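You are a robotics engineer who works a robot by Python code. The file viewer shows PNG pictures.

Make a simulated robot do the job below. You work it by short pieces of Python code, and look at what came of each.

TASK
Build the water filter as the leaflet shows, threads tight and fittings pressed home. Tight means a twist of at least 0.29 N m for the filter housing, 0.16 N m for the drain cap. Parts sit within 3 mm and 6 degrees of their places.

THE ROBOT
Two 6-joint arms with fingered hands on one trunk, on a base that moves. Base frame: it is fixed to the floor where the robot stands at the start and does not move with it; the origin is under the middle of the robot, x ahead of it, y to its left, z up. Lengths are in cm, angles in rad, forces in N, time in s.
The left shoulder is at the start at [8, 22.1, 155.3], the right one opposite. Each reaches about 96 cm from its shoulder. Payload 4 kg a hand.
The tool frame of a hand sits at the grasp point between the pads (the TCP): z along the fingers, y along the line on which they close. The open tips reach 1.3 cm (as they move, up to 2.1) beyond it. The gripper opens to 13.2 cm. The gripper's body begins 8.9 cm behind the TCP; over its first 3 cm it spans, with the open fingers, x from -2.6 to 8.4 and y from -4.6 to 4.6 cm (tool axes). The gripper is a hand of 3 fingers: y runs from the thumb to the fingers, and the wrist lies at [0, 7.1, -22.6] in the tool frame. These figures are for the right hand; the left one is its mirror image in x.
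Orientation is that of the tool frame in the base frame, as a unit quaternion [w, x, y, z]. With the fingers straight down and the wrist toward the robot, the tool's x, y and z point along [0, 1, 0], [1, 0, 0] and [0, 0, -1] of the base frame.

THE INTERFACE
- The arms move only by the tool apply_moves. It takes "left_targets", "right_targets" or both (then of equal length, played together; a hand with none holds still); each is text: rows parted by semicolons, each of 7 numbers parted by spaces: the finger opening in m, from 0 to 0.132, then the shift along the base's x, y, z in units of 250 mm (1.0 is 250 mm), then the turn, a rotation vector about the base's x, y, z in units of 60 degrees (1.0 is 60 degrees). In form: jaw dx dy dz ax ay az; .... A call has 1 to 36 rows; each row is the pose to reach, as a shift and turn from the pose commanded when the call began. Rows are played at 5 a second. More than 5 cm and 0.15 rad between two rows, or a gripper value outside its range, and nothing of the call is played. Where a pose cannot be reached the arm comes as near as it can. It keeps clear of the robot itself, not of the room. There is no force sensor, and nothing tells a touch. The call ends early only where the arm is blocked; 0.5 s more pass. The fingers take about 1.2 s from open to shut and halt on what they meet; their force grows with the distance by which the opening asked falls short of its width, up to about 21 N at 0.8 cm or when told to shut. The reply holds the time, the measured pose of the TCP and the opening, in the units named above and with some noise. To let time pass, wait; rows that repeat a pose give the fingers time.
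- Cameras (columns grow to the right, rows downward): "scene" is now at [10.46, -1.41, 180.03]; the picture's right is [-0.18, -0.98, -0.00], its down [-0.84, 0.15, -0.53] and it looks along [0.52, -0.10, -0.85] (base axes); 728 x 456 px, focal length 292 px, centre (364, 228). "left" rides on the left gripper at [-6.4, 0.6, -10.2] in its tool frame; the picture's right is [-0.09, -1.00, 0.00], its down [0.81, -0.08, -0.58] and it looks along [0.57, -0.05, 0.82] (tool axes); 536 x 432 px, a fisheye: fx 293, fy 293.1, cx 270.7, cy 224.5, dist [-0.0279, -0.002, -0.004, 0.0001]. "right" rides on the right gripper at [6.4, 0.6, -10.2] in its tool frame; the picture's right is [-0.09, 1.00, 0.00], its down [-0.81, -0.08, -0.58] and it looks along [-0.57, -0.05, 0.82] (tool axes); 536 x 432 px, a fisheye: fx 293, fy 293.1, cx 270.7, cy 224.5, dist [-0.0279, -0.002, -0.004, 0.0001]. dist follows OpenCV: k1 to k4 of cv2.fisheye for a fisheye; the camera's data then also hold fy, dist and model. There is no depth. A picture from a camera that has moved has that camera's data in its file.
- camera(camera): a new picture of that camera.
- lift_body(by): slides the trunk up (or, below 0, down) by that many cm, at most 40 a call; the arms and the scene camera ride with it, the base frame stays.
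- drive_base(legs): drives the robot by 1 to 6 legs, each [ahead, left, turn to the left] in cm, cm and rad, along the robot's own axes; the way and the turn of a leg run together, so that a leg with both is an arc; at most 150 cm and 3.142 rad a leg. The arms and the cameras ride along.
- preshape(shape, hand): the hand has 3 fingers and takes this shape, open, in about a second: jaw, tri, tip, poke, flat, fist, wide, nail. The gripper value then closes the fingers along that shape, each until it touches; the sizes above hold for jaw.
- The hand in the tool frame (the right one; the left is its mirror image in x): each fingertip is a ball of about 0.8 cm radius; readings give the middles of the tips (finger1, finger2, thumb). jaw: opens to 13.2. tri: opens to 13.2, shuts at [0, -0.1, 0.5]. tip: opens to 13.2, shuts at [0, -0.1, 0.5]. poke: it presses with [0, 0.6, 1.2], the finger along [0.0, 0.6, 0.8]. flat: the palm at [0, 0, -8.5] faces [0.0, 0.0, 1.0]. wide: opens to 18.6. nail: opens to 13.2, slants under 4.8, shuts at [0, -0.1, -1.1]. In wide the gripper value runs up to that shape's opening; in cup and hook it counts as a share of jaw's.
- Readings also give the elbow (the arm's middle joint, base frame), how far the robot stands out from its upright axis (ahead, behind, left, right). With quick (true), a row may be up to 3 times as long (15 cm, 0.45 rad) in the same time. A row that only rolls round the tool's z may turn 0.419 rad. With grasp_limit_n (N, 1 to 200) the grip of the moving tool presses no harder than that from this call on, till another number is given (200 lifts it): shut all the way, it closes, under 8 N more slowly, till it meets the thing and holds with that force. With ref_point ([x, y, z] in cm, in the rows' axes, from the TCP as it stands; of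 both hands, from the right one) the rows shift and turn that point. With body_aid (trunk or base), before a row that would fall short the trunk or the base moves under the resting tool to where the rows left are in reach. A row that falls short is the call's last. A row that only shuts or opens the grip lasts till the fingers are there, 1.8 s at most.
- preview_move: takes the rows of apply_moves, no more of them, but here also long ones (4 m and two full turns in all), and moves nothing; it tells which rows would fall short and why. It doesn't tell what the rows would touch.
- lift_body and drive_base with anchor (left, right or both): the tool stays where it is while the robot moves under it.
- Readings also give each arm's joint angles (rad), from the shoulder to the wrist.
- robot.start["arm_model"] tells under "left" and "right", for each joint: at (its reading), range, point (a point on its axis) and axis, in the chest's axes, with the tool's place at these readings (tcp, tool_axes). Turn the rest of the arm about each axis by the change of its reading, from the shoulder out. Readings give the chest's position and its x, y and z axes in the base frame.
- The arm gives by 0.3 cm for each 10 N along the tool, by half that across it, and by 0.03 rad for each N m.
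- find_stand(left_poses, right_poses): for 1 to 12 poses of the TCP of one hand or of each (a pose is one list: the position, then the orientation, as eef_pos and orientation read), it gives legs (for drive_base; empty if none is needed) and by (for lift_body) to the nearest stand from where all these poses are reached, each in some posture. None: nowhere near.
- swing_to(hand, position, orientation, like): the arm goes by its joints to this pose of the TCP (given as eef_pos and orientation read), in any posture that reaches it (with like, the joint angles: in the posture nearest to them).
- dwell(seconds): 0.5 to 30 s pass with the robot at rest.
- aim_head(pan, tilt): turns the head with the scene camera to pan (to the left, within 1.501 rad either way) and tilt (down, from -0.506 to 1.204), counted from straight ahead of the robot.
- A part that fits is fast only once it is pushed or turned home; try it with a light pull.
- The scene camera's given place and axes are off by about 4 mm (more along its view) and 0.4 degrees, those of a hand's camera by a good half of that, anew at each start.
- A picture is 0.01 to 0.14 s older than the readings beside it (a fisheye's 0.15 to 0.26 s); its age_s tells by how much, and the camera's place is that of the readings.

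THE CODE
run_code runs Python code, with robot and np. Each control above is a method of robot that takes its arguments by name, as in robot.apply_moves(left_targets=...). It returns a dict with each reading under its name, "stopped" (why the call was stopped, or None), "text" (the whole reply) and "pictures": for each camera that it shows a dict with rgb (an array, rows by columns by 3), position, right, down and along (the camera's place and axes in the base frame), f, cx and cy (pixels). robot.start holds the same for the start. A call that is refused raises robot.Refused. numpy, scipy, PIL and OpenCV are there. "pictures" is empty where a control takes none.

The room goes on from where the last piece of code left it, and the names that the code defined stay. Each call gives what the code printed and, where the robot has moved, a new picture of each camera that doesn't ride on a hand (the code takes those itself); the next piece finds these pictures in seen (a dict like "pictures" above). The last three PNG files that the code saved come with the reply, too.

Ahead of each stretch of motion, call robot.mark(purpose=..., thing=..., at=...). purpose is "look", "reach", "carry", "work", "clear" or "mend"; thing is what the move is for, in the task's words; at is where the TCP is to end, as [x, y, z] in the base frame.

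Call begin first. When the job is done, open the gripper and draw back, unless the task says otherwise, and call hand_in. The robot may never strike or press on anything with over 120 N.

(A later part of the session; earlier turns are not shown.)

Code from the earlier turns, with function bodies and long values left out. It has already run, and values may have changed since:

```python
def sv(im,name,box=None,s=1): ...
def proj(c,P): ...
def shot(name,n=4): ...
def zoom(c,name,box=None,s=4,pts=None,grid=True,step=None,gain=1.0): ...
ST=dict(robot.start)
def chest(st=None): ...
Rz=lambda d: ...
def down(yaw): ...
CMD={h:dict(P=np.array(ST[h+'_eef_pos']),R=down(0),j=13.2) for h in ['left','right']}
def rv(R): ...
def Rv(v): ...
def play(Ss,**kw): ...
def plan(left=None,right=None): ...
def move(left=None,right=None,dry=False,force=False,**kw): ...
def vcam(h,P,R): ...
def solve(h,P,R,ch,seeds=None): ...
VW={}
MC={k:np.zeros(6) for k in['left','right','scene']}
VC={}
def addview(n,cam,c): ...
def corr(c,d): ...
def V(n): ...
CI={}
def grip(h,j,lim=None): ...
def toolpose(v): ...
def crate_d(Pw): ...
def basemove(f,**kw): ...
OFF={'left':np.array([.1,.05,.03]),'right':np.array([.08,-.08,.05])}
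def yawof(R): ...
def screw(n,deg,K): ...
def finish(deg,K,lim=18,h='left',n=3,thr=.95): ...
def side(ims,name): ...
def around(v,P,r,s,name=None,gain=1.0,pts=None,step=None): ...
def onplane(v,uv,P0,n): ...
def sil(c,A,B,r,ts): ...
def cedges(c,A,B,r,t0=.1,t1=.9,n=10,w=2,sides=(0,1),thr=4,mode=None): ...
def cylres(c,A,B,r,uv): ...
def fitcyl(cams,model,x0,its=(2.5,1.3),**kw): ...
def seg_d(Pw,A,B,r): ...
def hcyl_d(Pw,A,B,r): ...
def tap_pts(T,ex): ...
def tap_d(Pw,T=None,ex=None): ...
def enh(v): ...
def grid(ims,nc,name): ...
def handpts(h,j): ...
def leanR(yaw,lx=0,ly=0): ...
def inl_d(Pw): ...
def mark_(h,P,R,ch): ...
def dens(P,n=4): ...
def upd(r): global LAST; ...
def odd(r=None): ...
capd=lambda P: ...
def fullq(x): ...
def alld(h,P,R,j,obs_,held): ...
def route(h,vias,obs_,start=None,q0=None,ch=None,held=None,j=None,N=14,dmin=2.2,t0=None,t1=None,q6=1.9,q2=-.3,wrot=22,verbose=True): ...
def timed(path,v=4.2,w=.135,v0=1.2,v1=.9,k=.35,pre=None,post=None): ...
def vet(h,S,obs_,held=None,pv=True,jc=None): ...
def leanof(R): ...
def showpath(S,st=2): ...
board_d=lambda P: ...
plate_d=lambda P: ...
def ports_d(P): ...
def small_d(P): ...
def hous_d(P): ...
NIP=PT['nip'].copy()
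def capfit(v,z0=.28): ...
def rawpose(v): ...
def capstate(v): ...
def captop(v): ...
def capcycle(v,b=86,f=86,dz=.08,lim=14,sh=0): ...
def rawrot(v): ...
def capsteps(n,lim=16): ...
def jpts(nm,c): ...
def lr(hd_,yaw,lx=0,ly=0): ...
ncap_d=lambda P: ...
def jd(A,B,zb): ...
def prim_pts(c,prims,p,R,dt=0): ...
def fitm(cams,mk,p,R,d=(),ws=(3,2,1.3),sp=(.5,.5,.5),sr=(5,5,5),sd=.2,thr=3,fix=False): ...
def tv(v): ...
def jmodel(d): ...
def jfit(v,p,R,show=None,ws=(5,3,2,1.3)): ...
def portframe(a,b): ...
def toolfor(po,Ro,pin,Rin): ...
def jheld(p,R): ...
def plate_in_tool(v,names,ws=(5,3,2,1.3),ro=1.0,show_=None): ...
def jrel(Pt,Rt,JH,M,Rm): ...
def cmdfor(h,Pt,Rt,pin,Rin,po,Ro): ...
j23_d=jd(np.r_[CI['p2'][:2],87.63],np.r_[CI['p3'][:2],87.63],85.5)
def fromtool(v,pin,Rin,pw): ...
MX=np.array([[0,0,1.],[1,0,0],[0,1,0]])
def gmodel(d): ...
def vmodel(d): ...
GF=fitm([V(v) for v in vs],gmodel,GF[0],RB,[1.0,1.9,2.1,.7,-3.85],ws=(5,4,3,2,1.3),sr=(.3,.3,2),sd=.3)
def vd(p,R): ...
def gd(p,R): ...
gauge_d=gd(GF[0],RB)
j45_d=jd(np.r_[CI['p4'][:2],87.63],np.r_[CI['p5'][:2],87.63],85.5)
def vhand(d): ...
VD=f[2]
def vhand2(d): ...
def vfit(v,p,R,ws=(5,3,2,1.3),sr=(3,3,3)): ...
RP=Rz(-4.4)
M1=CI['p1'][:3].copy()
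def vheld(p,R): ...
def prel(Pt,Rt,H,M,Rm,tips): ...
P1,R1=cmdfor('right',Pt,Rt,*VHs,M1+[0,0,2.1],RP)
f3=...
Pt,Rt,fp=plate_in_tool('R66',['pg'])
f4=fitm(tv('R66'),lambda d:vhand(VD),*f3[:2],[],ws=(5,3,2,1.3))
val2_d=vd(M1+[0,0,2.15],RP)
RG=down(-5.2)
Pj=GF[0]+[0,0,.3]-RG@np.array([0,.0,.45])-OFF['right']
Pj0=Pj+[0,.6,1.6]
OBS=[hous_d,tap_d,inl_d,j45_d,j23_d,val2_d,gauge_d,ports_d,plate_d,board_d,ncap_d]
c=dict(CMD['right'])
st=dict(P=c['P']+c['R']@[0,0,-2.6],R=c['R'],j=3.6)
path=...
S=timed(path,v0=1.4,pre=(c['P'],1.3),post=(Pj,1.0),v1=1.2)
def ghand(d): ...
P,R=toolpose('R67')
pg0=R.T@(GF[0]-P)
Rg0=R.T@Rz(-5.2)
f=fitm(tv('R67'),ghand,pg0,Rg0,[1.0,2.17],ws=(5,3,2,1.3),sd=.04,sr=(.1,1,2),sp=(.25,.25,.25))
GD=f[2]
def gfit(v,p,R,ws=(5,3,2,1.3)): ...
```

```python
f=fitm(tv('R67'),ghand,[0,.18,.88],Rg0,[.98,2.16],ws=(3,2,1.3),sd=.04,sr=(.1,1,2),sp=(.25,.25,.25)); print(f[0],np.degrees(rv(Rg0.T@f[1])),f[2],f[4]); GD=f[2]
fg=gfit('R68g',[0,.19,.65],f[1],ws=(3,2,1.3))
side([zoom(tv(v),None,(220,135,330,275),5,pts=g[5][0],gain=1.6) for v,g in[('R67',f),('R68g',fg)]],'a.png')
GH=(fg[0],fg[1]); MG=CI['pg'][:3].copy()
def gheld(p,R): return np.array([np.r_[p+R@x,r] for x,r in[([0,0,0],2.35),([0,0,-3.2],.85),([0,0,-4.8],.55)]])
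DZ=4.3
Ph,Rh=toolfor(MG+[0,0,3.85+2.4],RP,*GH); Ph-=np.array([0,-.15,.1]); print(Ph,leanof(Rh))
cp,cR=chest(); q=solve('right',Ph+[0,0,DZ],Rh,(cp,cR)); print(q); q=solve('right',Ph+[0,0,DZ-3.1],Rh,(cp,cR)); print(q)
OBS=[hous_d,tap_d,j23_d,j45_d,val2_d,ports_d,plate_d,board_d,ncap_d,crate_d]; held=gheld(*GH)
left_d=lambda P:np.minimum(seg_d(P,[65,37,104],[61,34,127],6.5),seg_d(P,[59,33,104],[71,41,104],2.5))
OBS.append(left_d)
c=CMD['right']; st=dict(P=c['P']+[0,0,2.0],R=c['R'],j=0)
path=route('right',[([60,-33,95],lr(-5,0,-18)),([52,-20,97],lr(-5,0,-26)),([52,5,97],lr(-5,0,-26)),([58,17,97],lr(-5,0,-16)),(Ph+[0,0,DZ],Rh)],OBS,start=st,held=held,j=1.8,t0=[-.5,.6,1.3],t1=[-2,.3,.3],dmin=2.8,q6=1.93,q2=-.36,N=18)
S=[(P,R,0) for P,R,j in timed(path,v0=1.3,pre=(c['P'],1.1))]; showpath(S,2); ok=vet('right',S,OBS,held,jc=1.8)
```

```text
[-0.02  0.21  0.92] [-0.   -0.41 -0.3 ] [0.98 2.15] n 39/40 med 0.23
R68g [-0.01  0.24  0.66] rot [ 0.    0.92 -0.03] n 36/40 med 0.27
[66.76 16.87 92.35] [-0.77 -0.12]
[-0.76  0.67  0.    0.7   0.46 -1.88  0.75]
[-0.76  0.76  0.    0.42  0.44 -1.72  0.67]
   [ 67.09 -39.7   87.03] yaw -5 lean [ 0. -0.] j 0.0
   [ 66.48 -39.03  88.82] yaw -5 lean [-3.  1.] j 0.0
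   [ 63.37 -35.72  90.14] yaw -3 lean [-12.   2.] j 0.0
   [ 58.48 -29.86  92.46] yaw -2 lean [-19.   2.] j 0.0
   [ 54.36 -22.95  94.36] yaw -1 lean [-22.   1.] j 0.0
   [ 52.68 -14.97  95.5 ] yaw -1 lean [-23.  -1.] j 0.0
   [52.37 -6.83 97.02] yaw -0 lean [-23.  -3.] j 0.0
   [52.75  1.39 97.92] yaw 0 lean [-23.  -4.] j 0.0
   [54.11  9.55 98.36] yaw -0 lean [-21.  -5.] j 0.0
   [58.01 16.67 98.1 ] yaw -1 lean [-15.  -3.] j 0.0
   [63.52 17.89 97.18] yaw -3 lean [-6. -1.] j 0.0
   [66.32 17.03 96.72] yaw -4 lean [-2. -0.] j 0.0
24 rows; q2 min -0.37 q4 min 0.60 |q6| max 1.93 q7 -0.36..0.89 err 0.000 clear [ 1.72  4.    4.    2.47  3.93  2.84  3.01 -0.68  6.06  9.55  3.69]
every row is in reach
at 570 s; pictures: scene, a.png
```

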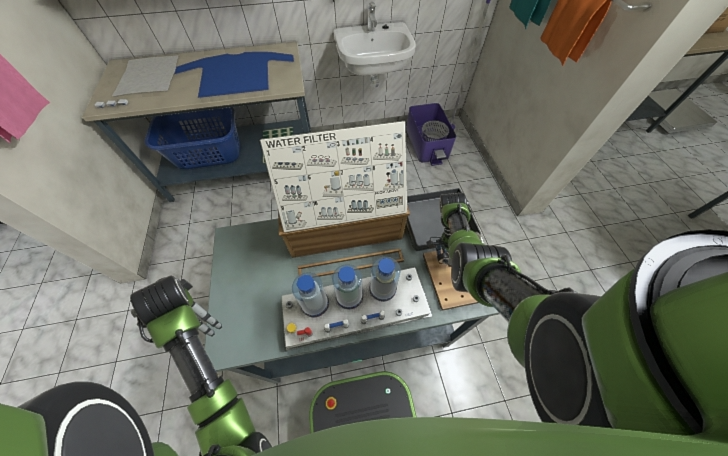

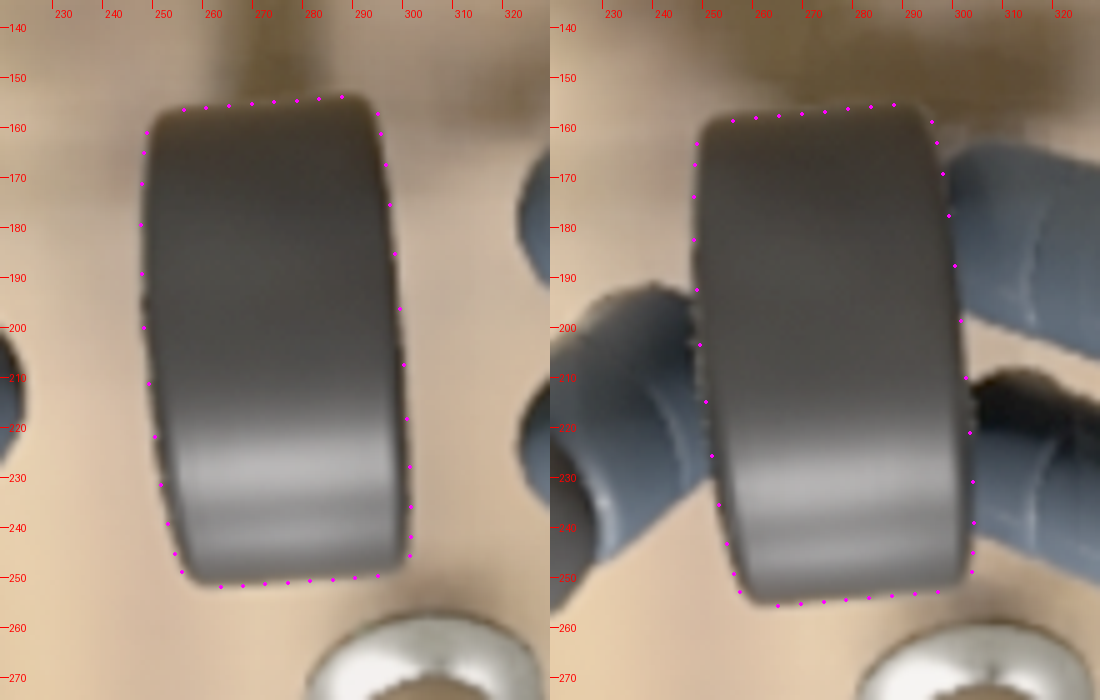

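```python
robot.mark(purpose='carry',thing='gauge',at=[66.8,16.8,90])
r=play({'right':S}); print(odd())
if not odd():
    addview('L54','left',shot('left',6))
    basemove(robot.lift_body,by=-4.35); print(odd())
    addview('R68','right',shot('right',8)); addview('L55','left',shot('left',10)); sv(V('R68'),'a.png',s=2)
    side([around(v,MG+[0,0,5],(55,65),6,gain=1.5) for v in['L54','L55']],'b.png')
```

```text
right at [66.67 16.74 96.73] off [-0.09 -0.13  0.08] rot off deg [-0.06  0.2  -0.07] grip 1.7 q [-0.76  0.65  0.74  0.46 -1.9   0.76]
[]
[20.87, 4.01, -0.11] [21.18, 4.06, 152.93] [-78.0, 6.0]
left at [ 65.15  37.41 100.6 ] off [0.1  0.05 0.03] rot off deg [-0.26  0.01 -0.08] grip 13.08 q [ 0.42 -0.23  2.14 -0.18 -1.24 -2.87]
right at [66.84 16.82 92.6 ] off [ 0.   -0.2   0.05] rot off deg [ 0.1   0.2  -0.07] grip 1.7 q [-0.76  0.65  0.74  0.46 -1.9   0.76]
[]
at 577 s; pictures: scene, a.png, b.png
```

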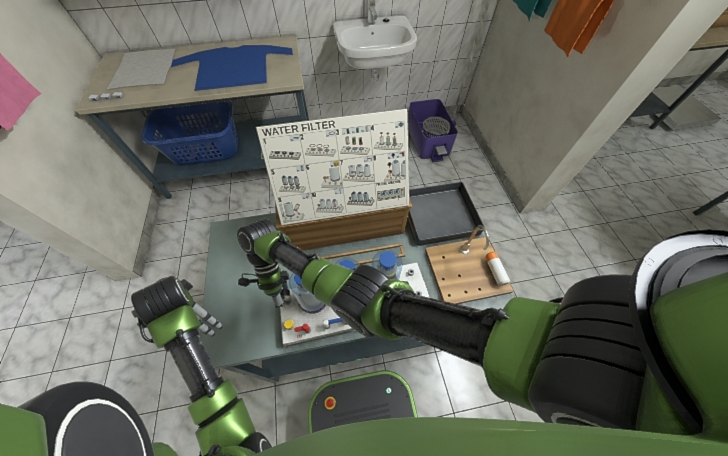

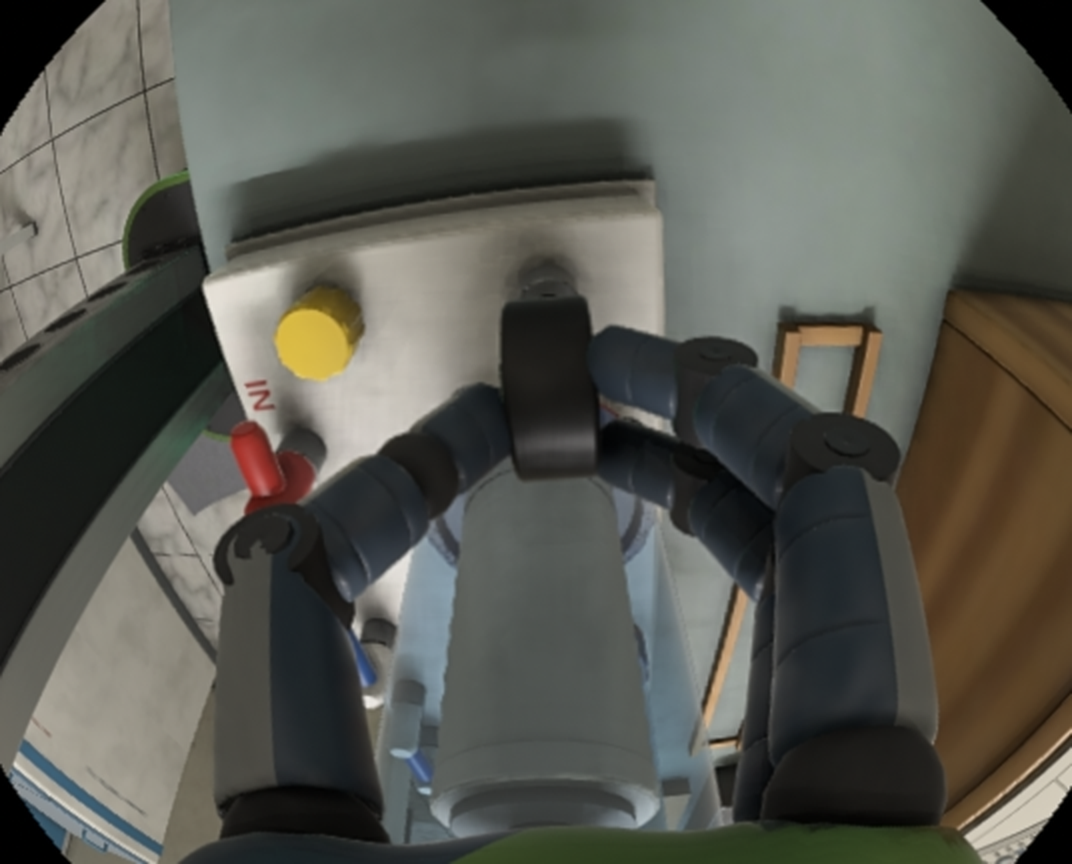

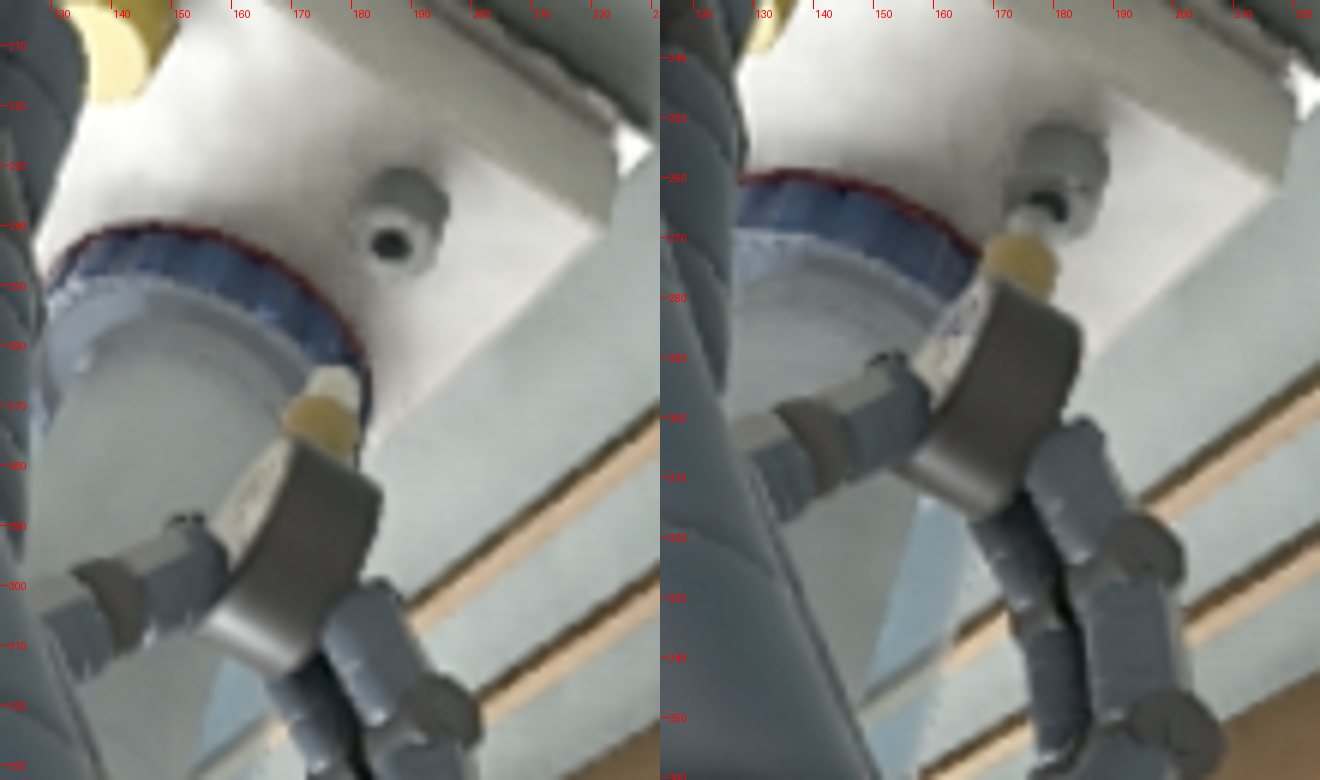

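```python
best=None
for x in(-.2,0,.2):
  for z in(1.1,1.4,1.7):
    f=fitm(tv('R68'),lambda d:ghand(GD),[x,.22,z],GH[1],[],ws=(4,3,2,1.3),sp=(.3,.3,.3),sr=(.1,3,3)); print(x,z,f[0],np.degrees(rv(Rg0.T@f[1])),f[4])
    if best is None or len(f[3][0])>len(best[3][0]): best=f
side([zoom(tv(v),None,(220,120,330,275),5,pts=g,gain=1.8) for v,g in[('R68g',None),('R68',best[5][0])]],'a.png'); print(ST['right_fingertips'])
```

```text
-0.2 1.1 [-0.21  0.27  1.67] [ 0.01 -0.4   1.36] n 16/40 med 0.20
-0.2 1.4 [-0.14  0.22  1.94] [ 0.   -0.2   0.09] n 33/40 med 0.12
-0.2 1.7 [-0.14  0.22  1.94] [ 0.  -0.2  0.1] n 33/40 med 0.12
0 1.1 [-0.13  0.22  1.94] [ 0.  -0.2  0.1] n 33/40 med 0.12
0 1.4 [-0.13  0.22  1.94] [ 0.   -0.2   0.09] n 33/40 med 0.11
0 1.7 [-0.13  0.22  1.94] [ 0.  -0.2  0.1] n 33/40 med 0.11
0.2 1.1 [-0.13  0.22  1.94] [ 0.  -0.2  0.1] n 33/40 med 0.11
0.2 1.4 [-0.13  0.22  1.94] [ 0.  -0.2  0.1] n 33/40 med 0.11
0.2 1.7 [-0.13  0.22  1.94] [ 0.   -0.21  0.1 ] n 33/40 med 0.11
[[1.14, 1.47, 0.57], [-1.23, 1.58, 0.42], [0.03, -1.45, 0.31]]
at 577 s; pictures: a.png
```

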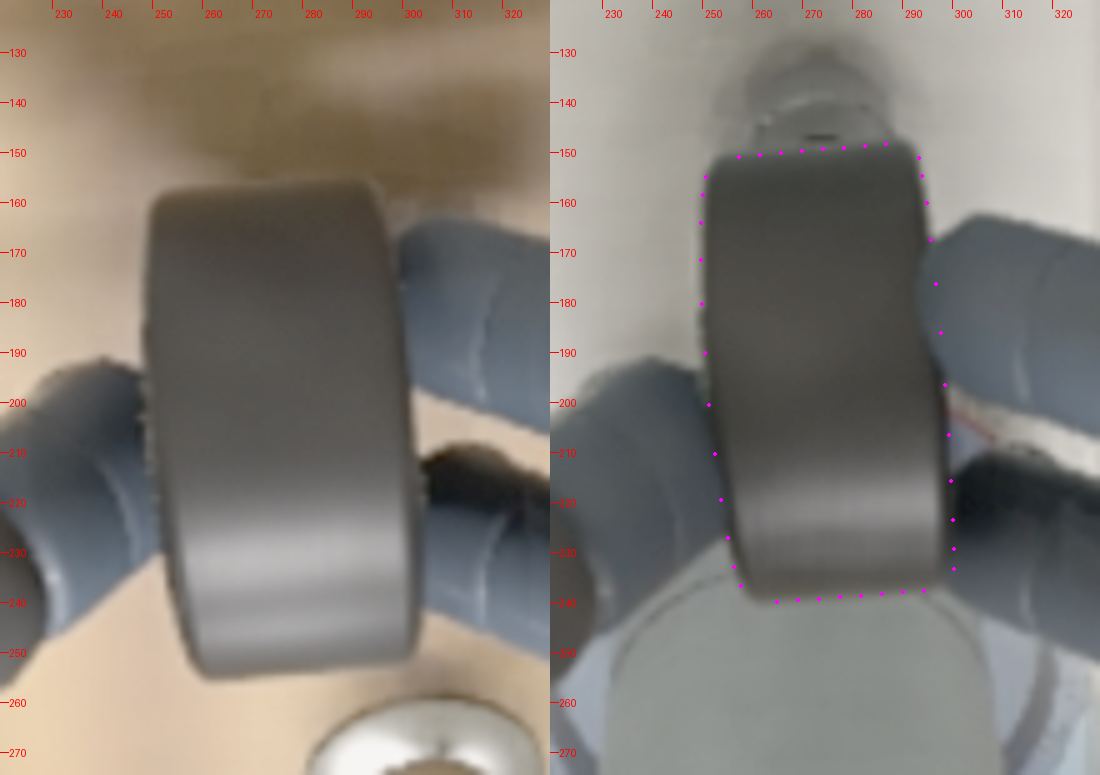

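```python
GH=best[:2]
def plate_fit(v,prims_w,ws=(5,3,2,1.3),sp=(.25,.25,.15)):
    VC[v]=np.zeros(6); P,R=toolpose(v); c=tv(v)
    pr=[(p[0],np.array(p[1])-P)+tuple(p[2:]) if p[0]=='cir' else (p[0],np.array(p[1])-P,np.array(p[2])-P)+tuple(p[3:]) for p in prims_w]
    f=fitm(c,lambda d:pr,np.zeros(3),R.T,[],ws=ws,sp=sp,sr=(.2,.2,.2)); Rt=f[1].T; Pt=P-Rt@f[0]
    print(v,'tool true-raw',Pt-P,np.degrees(rv(Rt@R.T)),'true-cmd',Pt-CMD[VW[v][0]]['P'],f[4]); return Pt,Rt,f
pgw=lambda a,b:[('cir',MG,1.03,a,10),('cir',np.r_[MG[:2],83.9],1.03,b,10)]
Pt,Rt,fp=plate_fit('R68',pgw((30,150),(30,150))+[('cir',np.r_[NIP[:2],85.87],1.31,(0,360),20),('cir',np.r_[M1[:2],83.9],1.03,(-20,110),8),('cir',MG,.5,(65,110),4)],ws=(4,3,2,1.3))
po,Ro=prel(Pt,Rt,GH,MG,RP,[[0,0,-5.2]])
# left view
def cam_at(v,Pt,Rt):
    h=VW[v][0]; c=corr(vcam(h,Pt,Rt),MC[h]); c['rgb']=VW[v][1]['rgb']; return c
Pl,Rl,fl=plate_fit('L55',[('cir',MG,1.03,(-40,140),12),('cir',np.r_[MG[:2],83.9],1.03,(10,170),10),('cir',MG,.5,(0,160),8)],ws=(3,2,1.3))
cl=cam_at('L55',Pl,Rl)
def gside(d):
    rs,zt=d
    return [('cir',[-.98,0,0],2.07,(-60,100),14,MX),('cir',[.98,0,0],2.07,(-40,40),8,MX),('cir',[0,0,-3.78],.76,(10,170),10),('cyl',[0,0,-3.7],[0,0,-3.1],.76,0,3),('cyl',[0,0,-3.7],[0,0,-3.1],.76,1,3),('cir',[0,0,zt],rs,(10,170),8)]+[('cyl',[-.7,0,0],[.7,0,0],2.15,k,6) for k in(0,1)]
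fs=fitm(cl,gside,po,Ro,[.42,-5.0],ws=(3,2,1.3),sp=(.15,.15,.15),sr=(3,1,1),sd=.3); print(fs[2],fs[4],RP.T@(fs[0]-MG),np.degrees(rv(RP.T@fs[1])),'tip',RP.T@(fs[0]+fs[1]@[0,0,fs[2][1]]-MG))
side([zoom(tv('R68'),None,(120,115,310,260),5,pts=fp[5][0],gain=1.5),around(cl,MG+[0,0,3.5],(25,36),11,gain=1.5,pts=np.vstack([fs[5][0],fl[5][0]]),step=5)],'a.png')
```

```text
R68 tool true-raw [-0.05  0.01 -0.1 ] [ 0.02 -0.09 -0.01] true-cmd [-0.13 -0.33 -0.01] n 40/52 med 0.15
part in the port frame: centre [-0.05 -0.16  5.06] rot [ 0.13 -1.01 -0.14] stem tips [array([ 0.04, -0.15, -0.14])]
L55 tool true-raw [ 0.15 -0.02  0.03] [-0.04 -0.02  0.03] true-cmd [0.2  0.05 0.12] n 27/30 med 0.15
[ 0.49 -4.92] n 55/58 med 0.22 [ 0.02 -0.13  5.11] [-3.34  0.72  2.91] tip [-0.04 -0.42  0.2 ]
at 577 s; pictures: a.png
```

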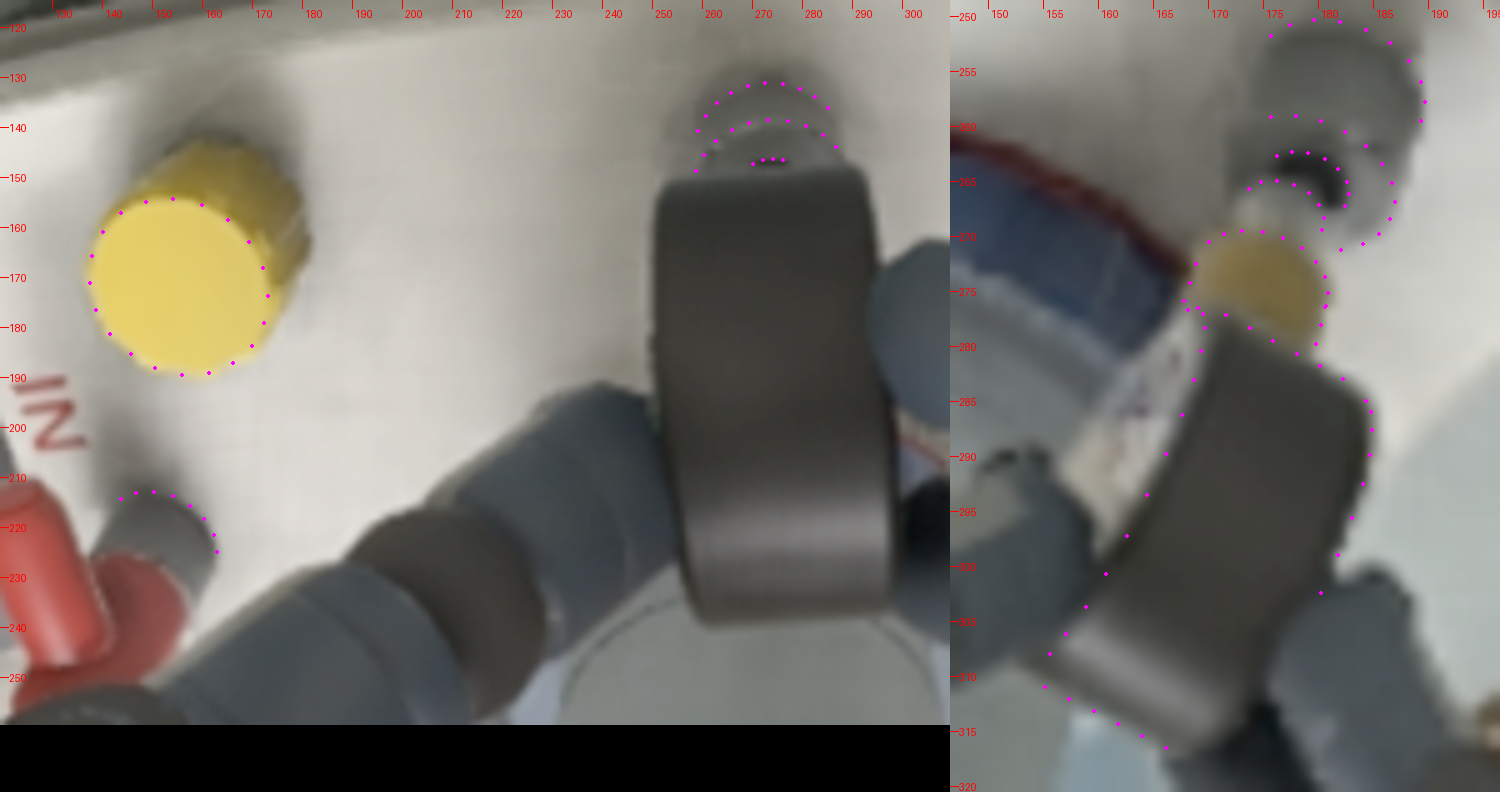

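```python
addview('S8','scene',shot('scene',30))
Pl4,Rl4,fl4=plate_fit('L54',[('cir',MG,1.03,(0,360),16),('cir',np.r_[MG[:2],83.9],1.03,(10,170),10),('cir',MG,.5,(0,360),14)],ws=(3,2,1.3)); cl4=cam_at('L54',Pl4,Rl4)
for nm,cc,dz in[('L55',cl,0),('L54',cl4,4.2)]:
    for sr in(1.5,5):
        g=fitm(cc,gside,po+[0,0,dz],Ro,[.46,-4.95],ws=(3,2,1.3),sp=(.15,.1,.15),sr=(sr,.5,.3),sd=.3); print(nm,g[2],g[4],RP.T@(g[0]-MG),np.degrees(rv(RP.T@g[1])),'tip',RP.T@(g[0]+g[1]@[0,0,g[2][1]]-MG))
    if nm=='L54': g54=g
side([around('S8',MG+[0,0,3],(14,16),24,gain=1.3,step=5,pts=proj(V('S8'),np.array([MG,po+Ro@[-1,0,0],po+Ro@[0,0,-3.78]]))),around(cl4,MG+[0,0,7.5],(25,36),11,gain=1.5,pts=np.vstack([g54[5][0],fl4[5][0]]),step=5)],'a.png')
```

```text
L54 tool true-raw [-0.08  0.01  0.01] [ 0.    0.02 -0.02] true-cmd [0.16 0.05 4.42] n 35/40 med 0.14
L55 [ 0.47 -4.94] n 52/58 med 0.19 [-0.08 -0.14  5.09] [-3.28 -0.87 -0.1 ] tip [-0.   -0.43  0.17]
L55 [ 0.47 -4.94] n 52/58 med 0.16 [-0.08 -0.14  5.1 ] [-3.38 -0.87 -0.09] tip [-0.   -0.43  0.16]
L54 [ 0.68 -4.77] n 53/58 med 0.20 [ 0.   -0.14  9.3 ] [-0.61 -1.03  4.57] tip [ 0.09 -0.18  4.52]
L54 [ 0.68 -4.78] n 53/58 med 0.20 [ 0.   -0.13  9.3 ] [-0.91 -1.05  4.68] tip [ 0.09 -0.2   4.51]
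at 577 s; pictures: a.png
```

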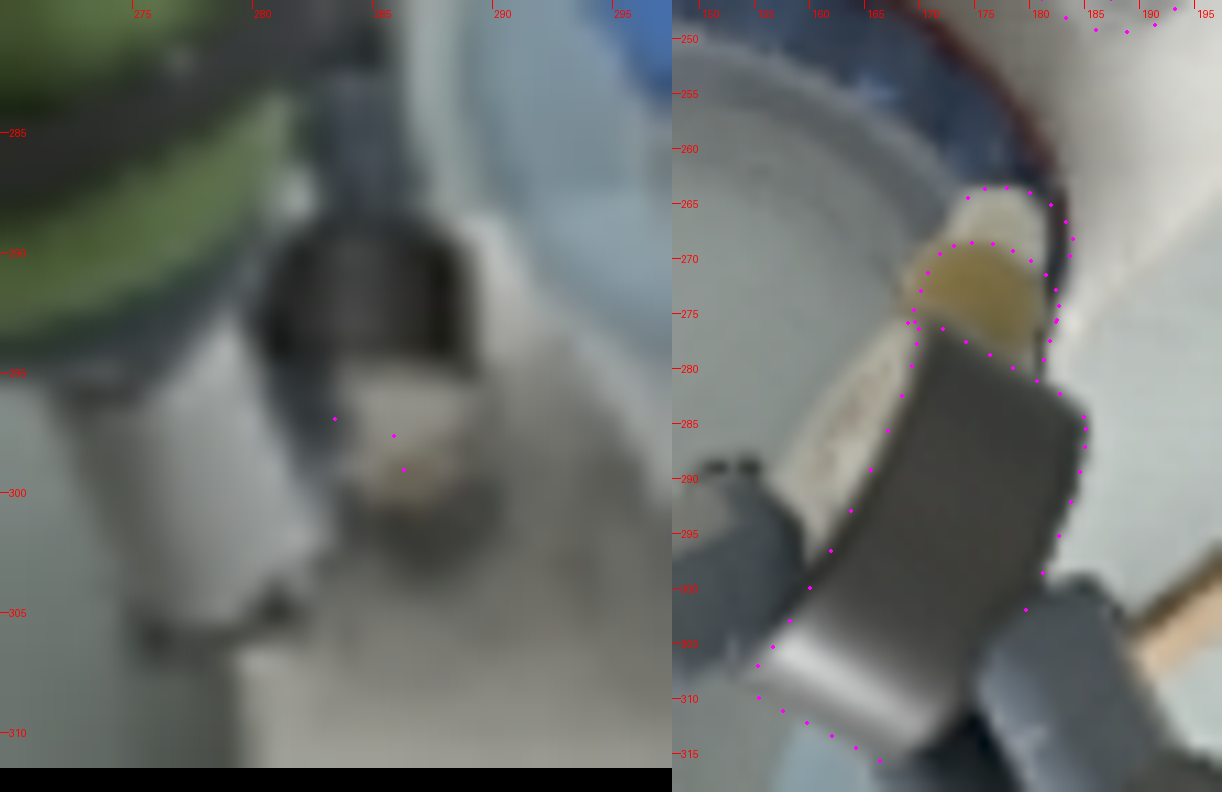

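```python
GHs=(GH[0]+[.01,.01,-.02],GH[1]@Rv(np.radians([-2.6,0,0])))
P1,R1=cmdfor('right',Pt,Rt,*GHs,MG+[0,0,3.86],RP); print(P1,leanof(R1),CMD['right']['P'])
S=plan(right=[dict(P=P1+[0,0,1.3],R=R1,v=.3,w=.03,b=.5),dict(P=P1+[0,0,.45],v=.35)])['right']; vet('right',S,[hous_d],pv=False,jc=1.8); play({'right':S}); print(odd())
addview('R69','right',shot('right',6)); addview('L56','left',shot('left',10)); f2=gfit('R69',*GH)
side([around(v,MG+[0,0,3.5],(25,36),11,gain=1.5,step=5) for v in['L55','L56']],'a.png'); print(rawpose('R69')[0]-CMD['right']['P'])
```

```text
[66.92 17.08 91.34] [ 0.05 -2.66] [66.84 17.02 92.55]
6 rows; q2 min 0.67 q4 min 0.65 |q6| max 1.88 q7 0.69..0.73 err 0.000 clear [1.86]
right at [66.99 16.87 92.4 ] off [ 0.07 -0.21  0.61] rot off deg [ 0.25 -0.32 -0.23] grip 1.91 q [-0.74  0.65  0.74  0.49 -1.89  0.72]
[]
R69 [-0.22  0.18  1.78] rot [ 0.   -0.51  0.07] n 36/40 med 0.16
[ 0.02 -0.41  0.65]
at 579 s; pictures: scene, a.png
```

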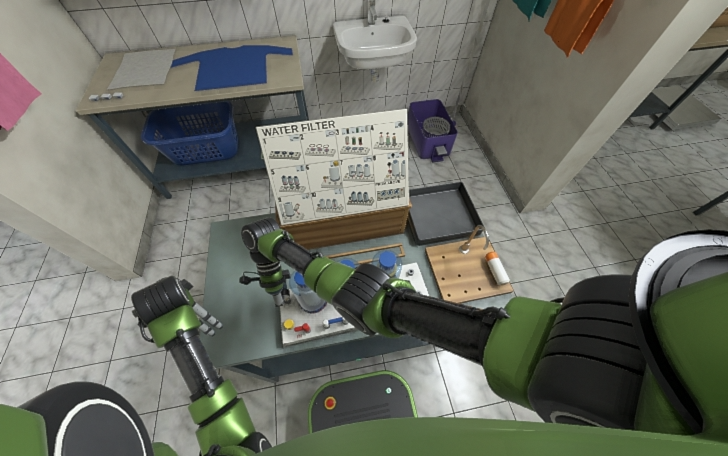

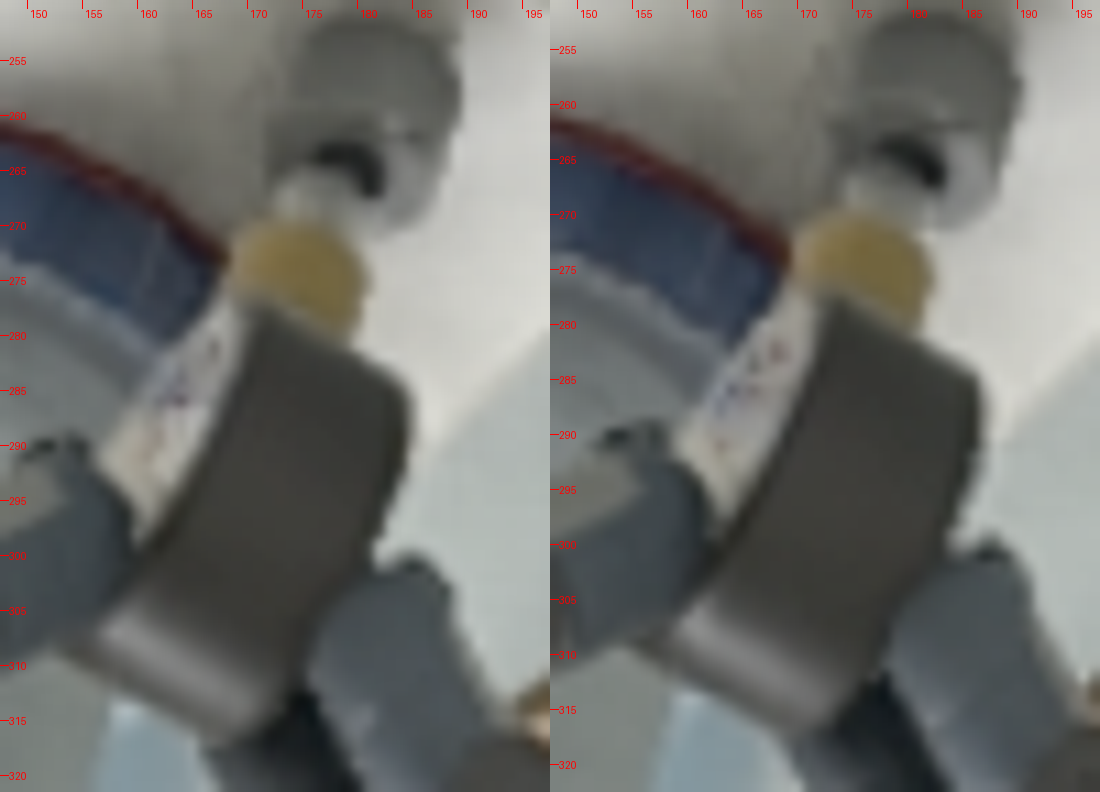

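```python
robot.mark(purpose='mend',thing='gauge',at=[66.9,17.2,92.9])
c=CMD['right']; Rr=Rv(np.radians(2.2)*RP[:,0]); piv=MG+[0,0,5.4]
Pn=c['P']+[0,0,1.1]; Pn=piv+Rr@(Pn-piv)+[0,.08,0]
move(right=[dict(P=c['P']+[0,0,.95],v=.5,b=.5),dict(P=Pn,R=Rr@c['R'],v=.3,w=.03)]); print(odd())
addview('R70','right',shot('right',8)); addview('L57','left',shot('left',14)); f2=gfit('R70',*f2[:2]); GH=f2[:2]
def gauge_state(vr,vl,GH):
    Pt,Rt,fp=plate_fit(vr,pgw((30,150),(30,150))+[('cir',np.r_[NIP[:2],85.87],1.31,(0,360),20),('cir',np.r_[M1[:2],83.9],1.03,(-20,110),8)],ws=(4,3,2,1.3))
    po,Ro=prel(Pt,Rt,GH,MG,RP,[])
    Pl,Rl,fl=plate_fit(vl,[('cir',MG,1.03,(-40,140),12),('cir',np.r_[MG[:2],83.9],1.03,(10,170),10),('cir',MG,.5,(0,160),8)],ws=(3,2,1.3)); cl=cam_at(vl,Pl,Rl)
    g=fitm(cl,lambda d:gside([.45,-5.08]),po,Ro@Rv(np.radians([-4.5,0,0])),[],ws=(3,2,1.3),sp=(.15,.05,.05),sr=(4,.5,.3)); print(g[4],RP.T@(g[0]-MG),np.degrees(rv(RP.T@g[1])),'tip',RP.T@(g[0]+g[1]@[0,0,-5.08]-MG))
    return Pt,Rt,g,cl,fl
Pt,Rt,g,cl,fl=gauge_state('R70','L57',GH)
side([around(cl,MG+[0,0,3.5],(25,36),11,gain=1.5,step=5),around(cl,MG+[0,0,3.5],(25,36),11,gain=1.5,step=5,pts=np.vstack([g[5][0],fl[5][0]])),zoom(tv('R70'),None,(235,120,315,250),6,gain=1.6)],'a.png')
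```

```text
right at [66.94 16.75 92.8 ] off [ 0.02 -0.34 -0.1 ] rot off deg [ 0.17 -0.06 -0.24] grip 1.94 q [-0.73  0.61  0.82  0.51 -1.91  0.71]
[]
R70 [-0.14  0.22  1.88] rot [0.   1.03 0.31] n 33/40 med 0.17
R70 tool true-raw [-0.2   0.01 -0.08] [-0.02  0.05  0.13] true-cmd [-0.14 -0.42 -0.25] n 39/48 med 0.21
part in the port frame: centre [-0.03 -0.03  5.22] rot [4.81 1.19 0.38] stem tips []
L57 tool true-raw [ 0.04 -0.01  0.04] [-0.03 -0.02  0.01] true-cmd [0.13 0.08 0.1 ] n 25/30 med 0.22
n 52/58 med 0.33 [-0.07 -0.03  5.28] [-0.1   1.36  0.45] tip [-0.19 -0.04  0.21]
at 580 s; pictures: scene, a.png
```

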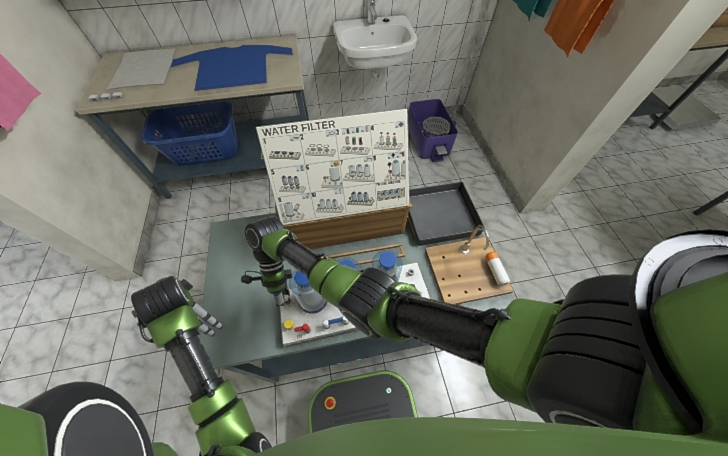

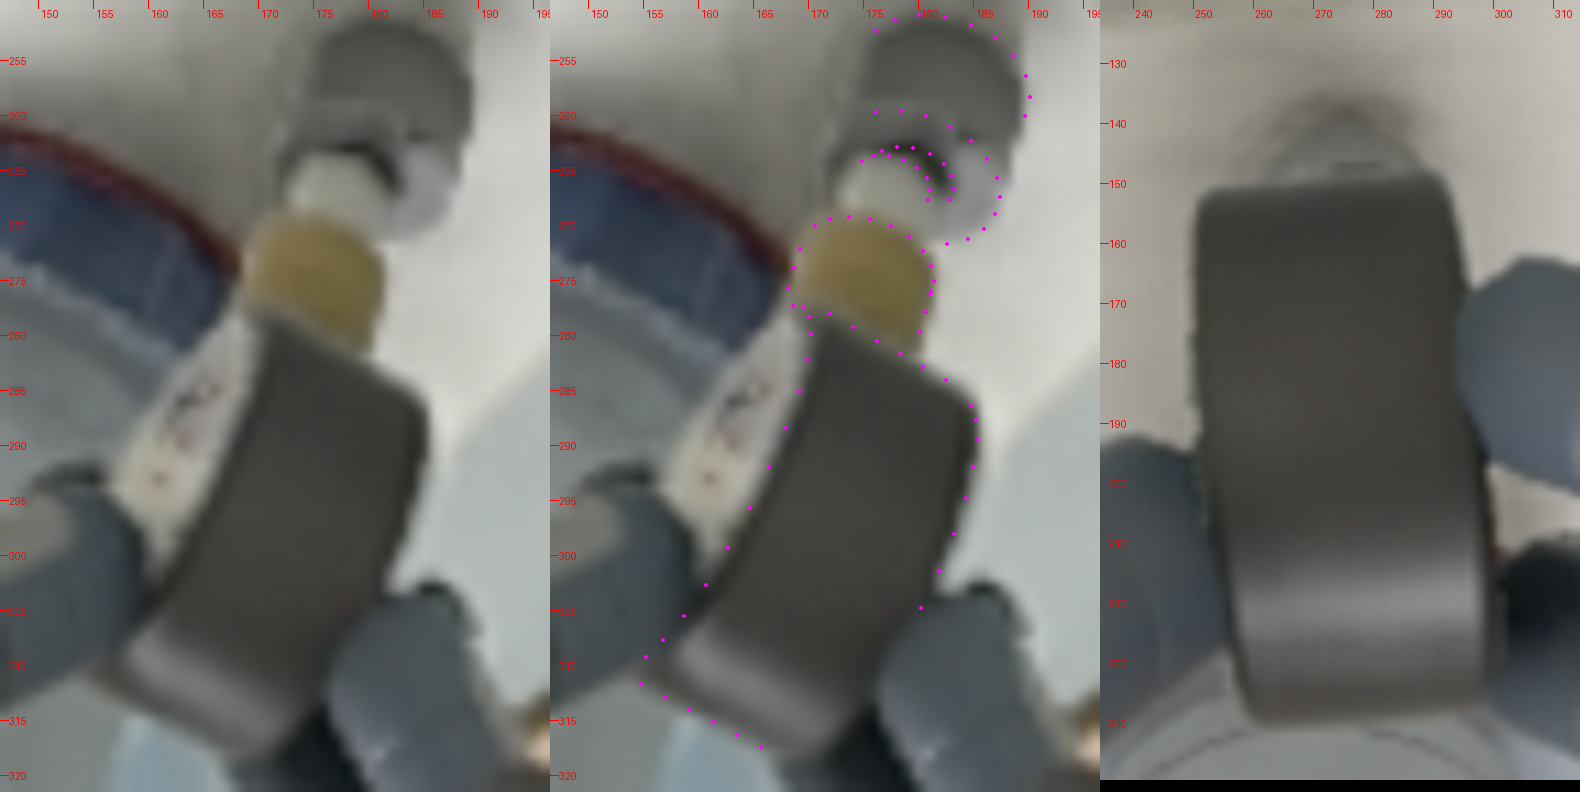

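```python
robot.mark(purpose='carry',thing='gauge',at=[66.95,17.1,91.4])
GHs=(Rt.T@(g[0]-Pt),Rt.T@g[1])
P1,R1=cmdfor('right',Pt,Rt,*GHs,MG+[0,0,3.86],RP); print(P1,leanof(R1),CMD['right']['P'])
c=CMD['right']; S=[(np.r_[P1[:2],c['P'][2]],R1,0)]*2+[(P1+[0,0,z],R1,0) for z in(1.25,1.0,.8,.7)]
play({'right':S}); print(odd())
addview('R71','right',shot('right',6)); addview('L58','left',shot('left',10)); f2=gfit('R71',*GH)
side([around(v,MG+[0,0,3.5],(25,36),11,gain=1.5,step=5) for v in['L57','L58']],'a.png'); print(rawpose('R71')[0]-CMD['right']['P'])
```

```text
[66.95 17.11 91.47] [-1.52 -4.84] [66.92 17.09 92.9 ]
right at [66.85 16.81 92.04] off [-0.1  -0.3  -0.13] rot off deg [ 0.05  0.11 -0.24] grip 1.9 q [-0.73  0.59  0.82  0.5  -1.88  0.71]
[]
R71 [-0.15  0.24  1.89] rot [0.01 0.48 0.81] n 33/40 med 0.21
[-0.04 -0.35 -0.14]
at 582 s; pictures: scene, a.png
```

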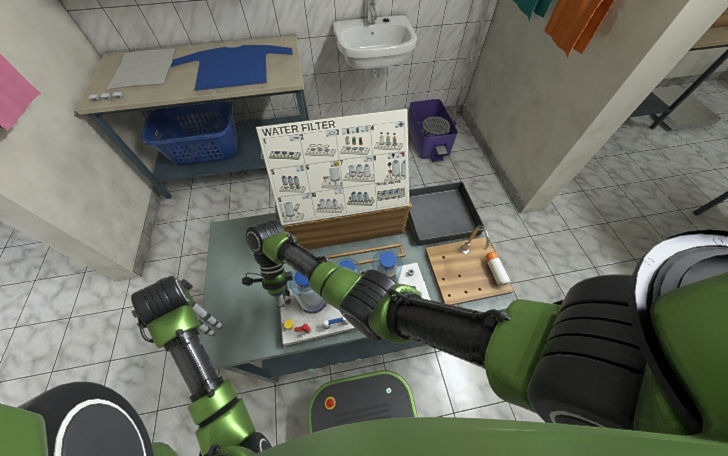

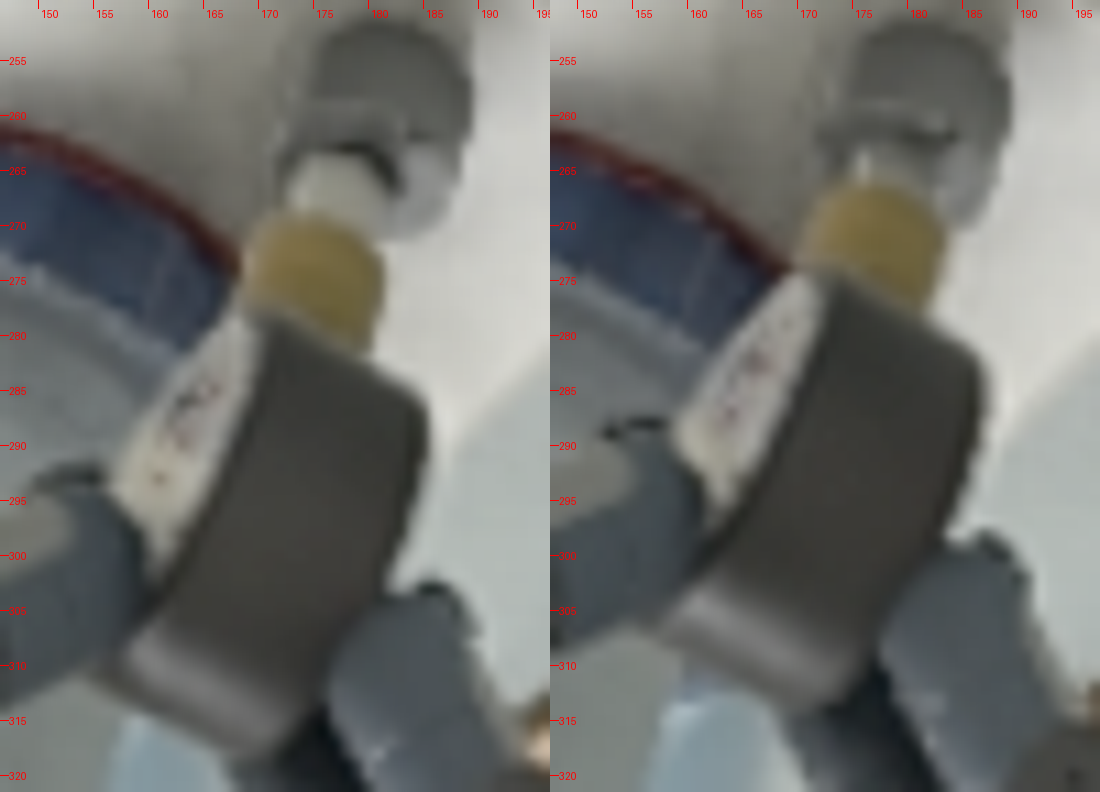

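```python
robot.mark(purpose='work',thing='gauge',at=[float(x) for x in P1])
move(right=[dict(P=P1-[0,0,.8],v=.45)]); print(odd())
addview('R72','right',shot('right',6)); addview('L59','left',shot('left',10)); f2=gfit('R72',*f2[:2]); print(rawpose('R72')[0]-CMD['right']['P'])
Pt,Rt,fp=plate_fit('R72',[('cir',np.r_[NIP[:2],85.87],1.31,(0,360),20),('cir',np.r_[M1[:2],83.9],1.03,(-20,110),8)],ws=(4,3,2,1.3)); prel(Pt,Rt,f2[:2],MG,RP,[])
side([around(v,MG+[0,0,3.5],(25,36),11,gain=1.5,step=5) for v in['L58','L59']],'a.png')
```

```text
right at [66.88 16.64 91.02] off [-0.07 -0.47  0.35] rot off deg [ 0.12  0.02 -0.08] grip 1.85 q [-0.73  0.61  0.76  0.5  -1.85  0.69]
[]
R72 [-0.17  0.24  1.89] rot [ 0.02 -0.61  0.8 ] n 36/40 med 0.19
[-0.14 -0.45  0.36]
R72 tool true-raw [-0.08 -0.05 -0.09] [ 0.04 -0.04 -0.02] true-cmd [-0.22 -0.5   0.27] n 24/28 med 0.17
part in the port frame: centre [-0.01 -0.11  3.5 ] rot [ 4.96 -1.8   0.32] stem tips []
at 583 s; pictures: scene, a.png
```

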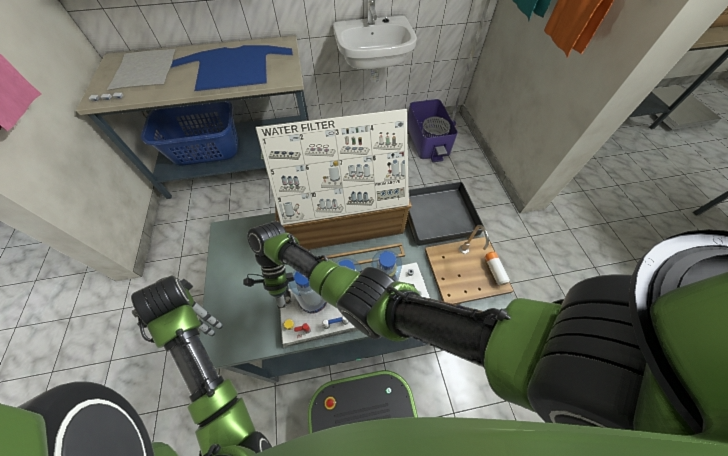

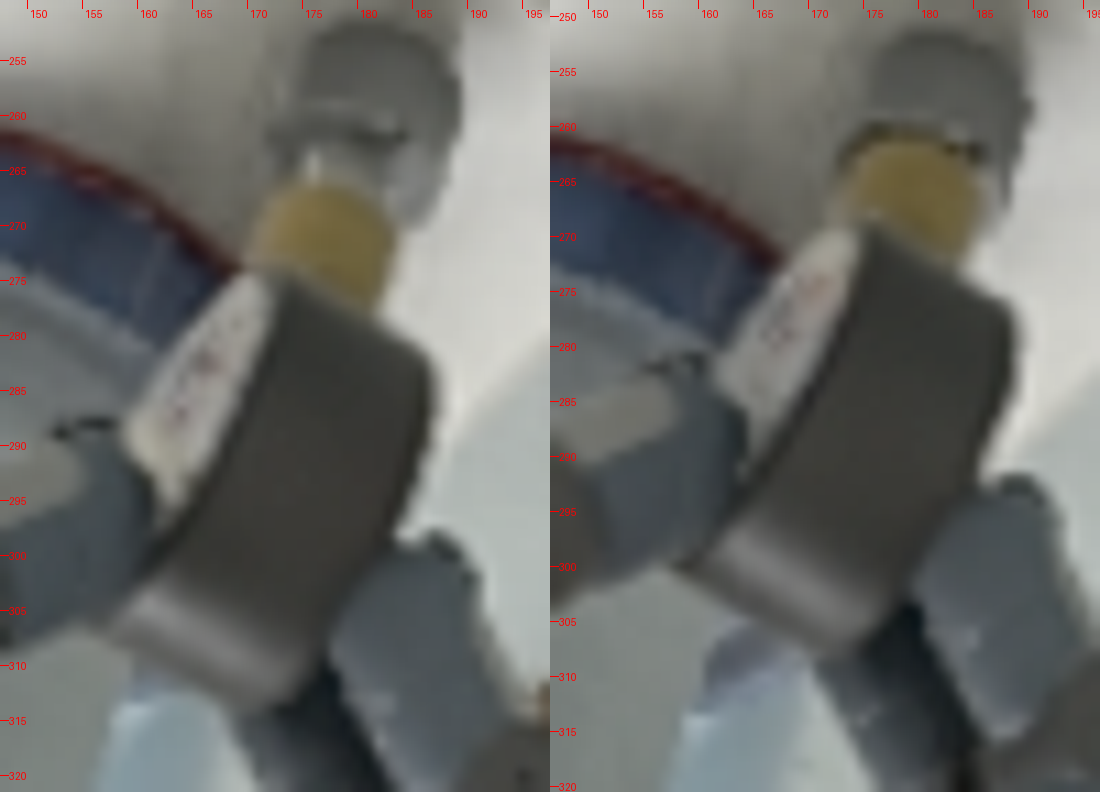

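```python
c=CMD['right']; move(right=[dict(P=c['P']+[0,0,.82],v=.45)]); print(odd())
addview('R73','right',shot('right',6)); addview('L60','left',shot('left',10)); f3=gfit('R73',*f2[:2]); print(rawpose('R73')[0]-CMD['right']['P'])
Pt,Rt,fp=plate_fit('R73',[('cir',np.r_[NIP[:2],85.87],1.31,(0,360),20),('cir',np.r_[M1[:2],83.9],1.03,(-20,110),8)],ws=(4,3,2,1.3)); prel(Pt,Rt,f3[:2],MG,RP,[])
side([around(v,MG+[0,0,3.5],(25,36),11,gain=1.5,step=5) for v in['L59','L60']],'a.png')
```

```text
right at [66.92 16.74 91.14] off [-0.03 -0.37 -0.35] rot off deg [-0.03  0.2  -0.24] grip 1.85 q [-0.73  0.61  0.78  0.5  -1.86  0.7 ]
[]
R73 [-0.15  0.21  1.95] rot [0.01 0.37 0.34] n 33/40 med 0.19
[-0.02 -0.51 -0.35]
R73 tool true-raw [-0.15 -0.01 -0.07] [ 0.04 -0.03  0.01] true-cmd [-0.17 -0.51 -0.42] n 24/28 med 0.15
part in the port frame: centre [ 0.01 -0.1   3.58] rot [ 4.85 -0.68 -0.09] stem tips []
at 584 s; pictures: scene, a.png
```

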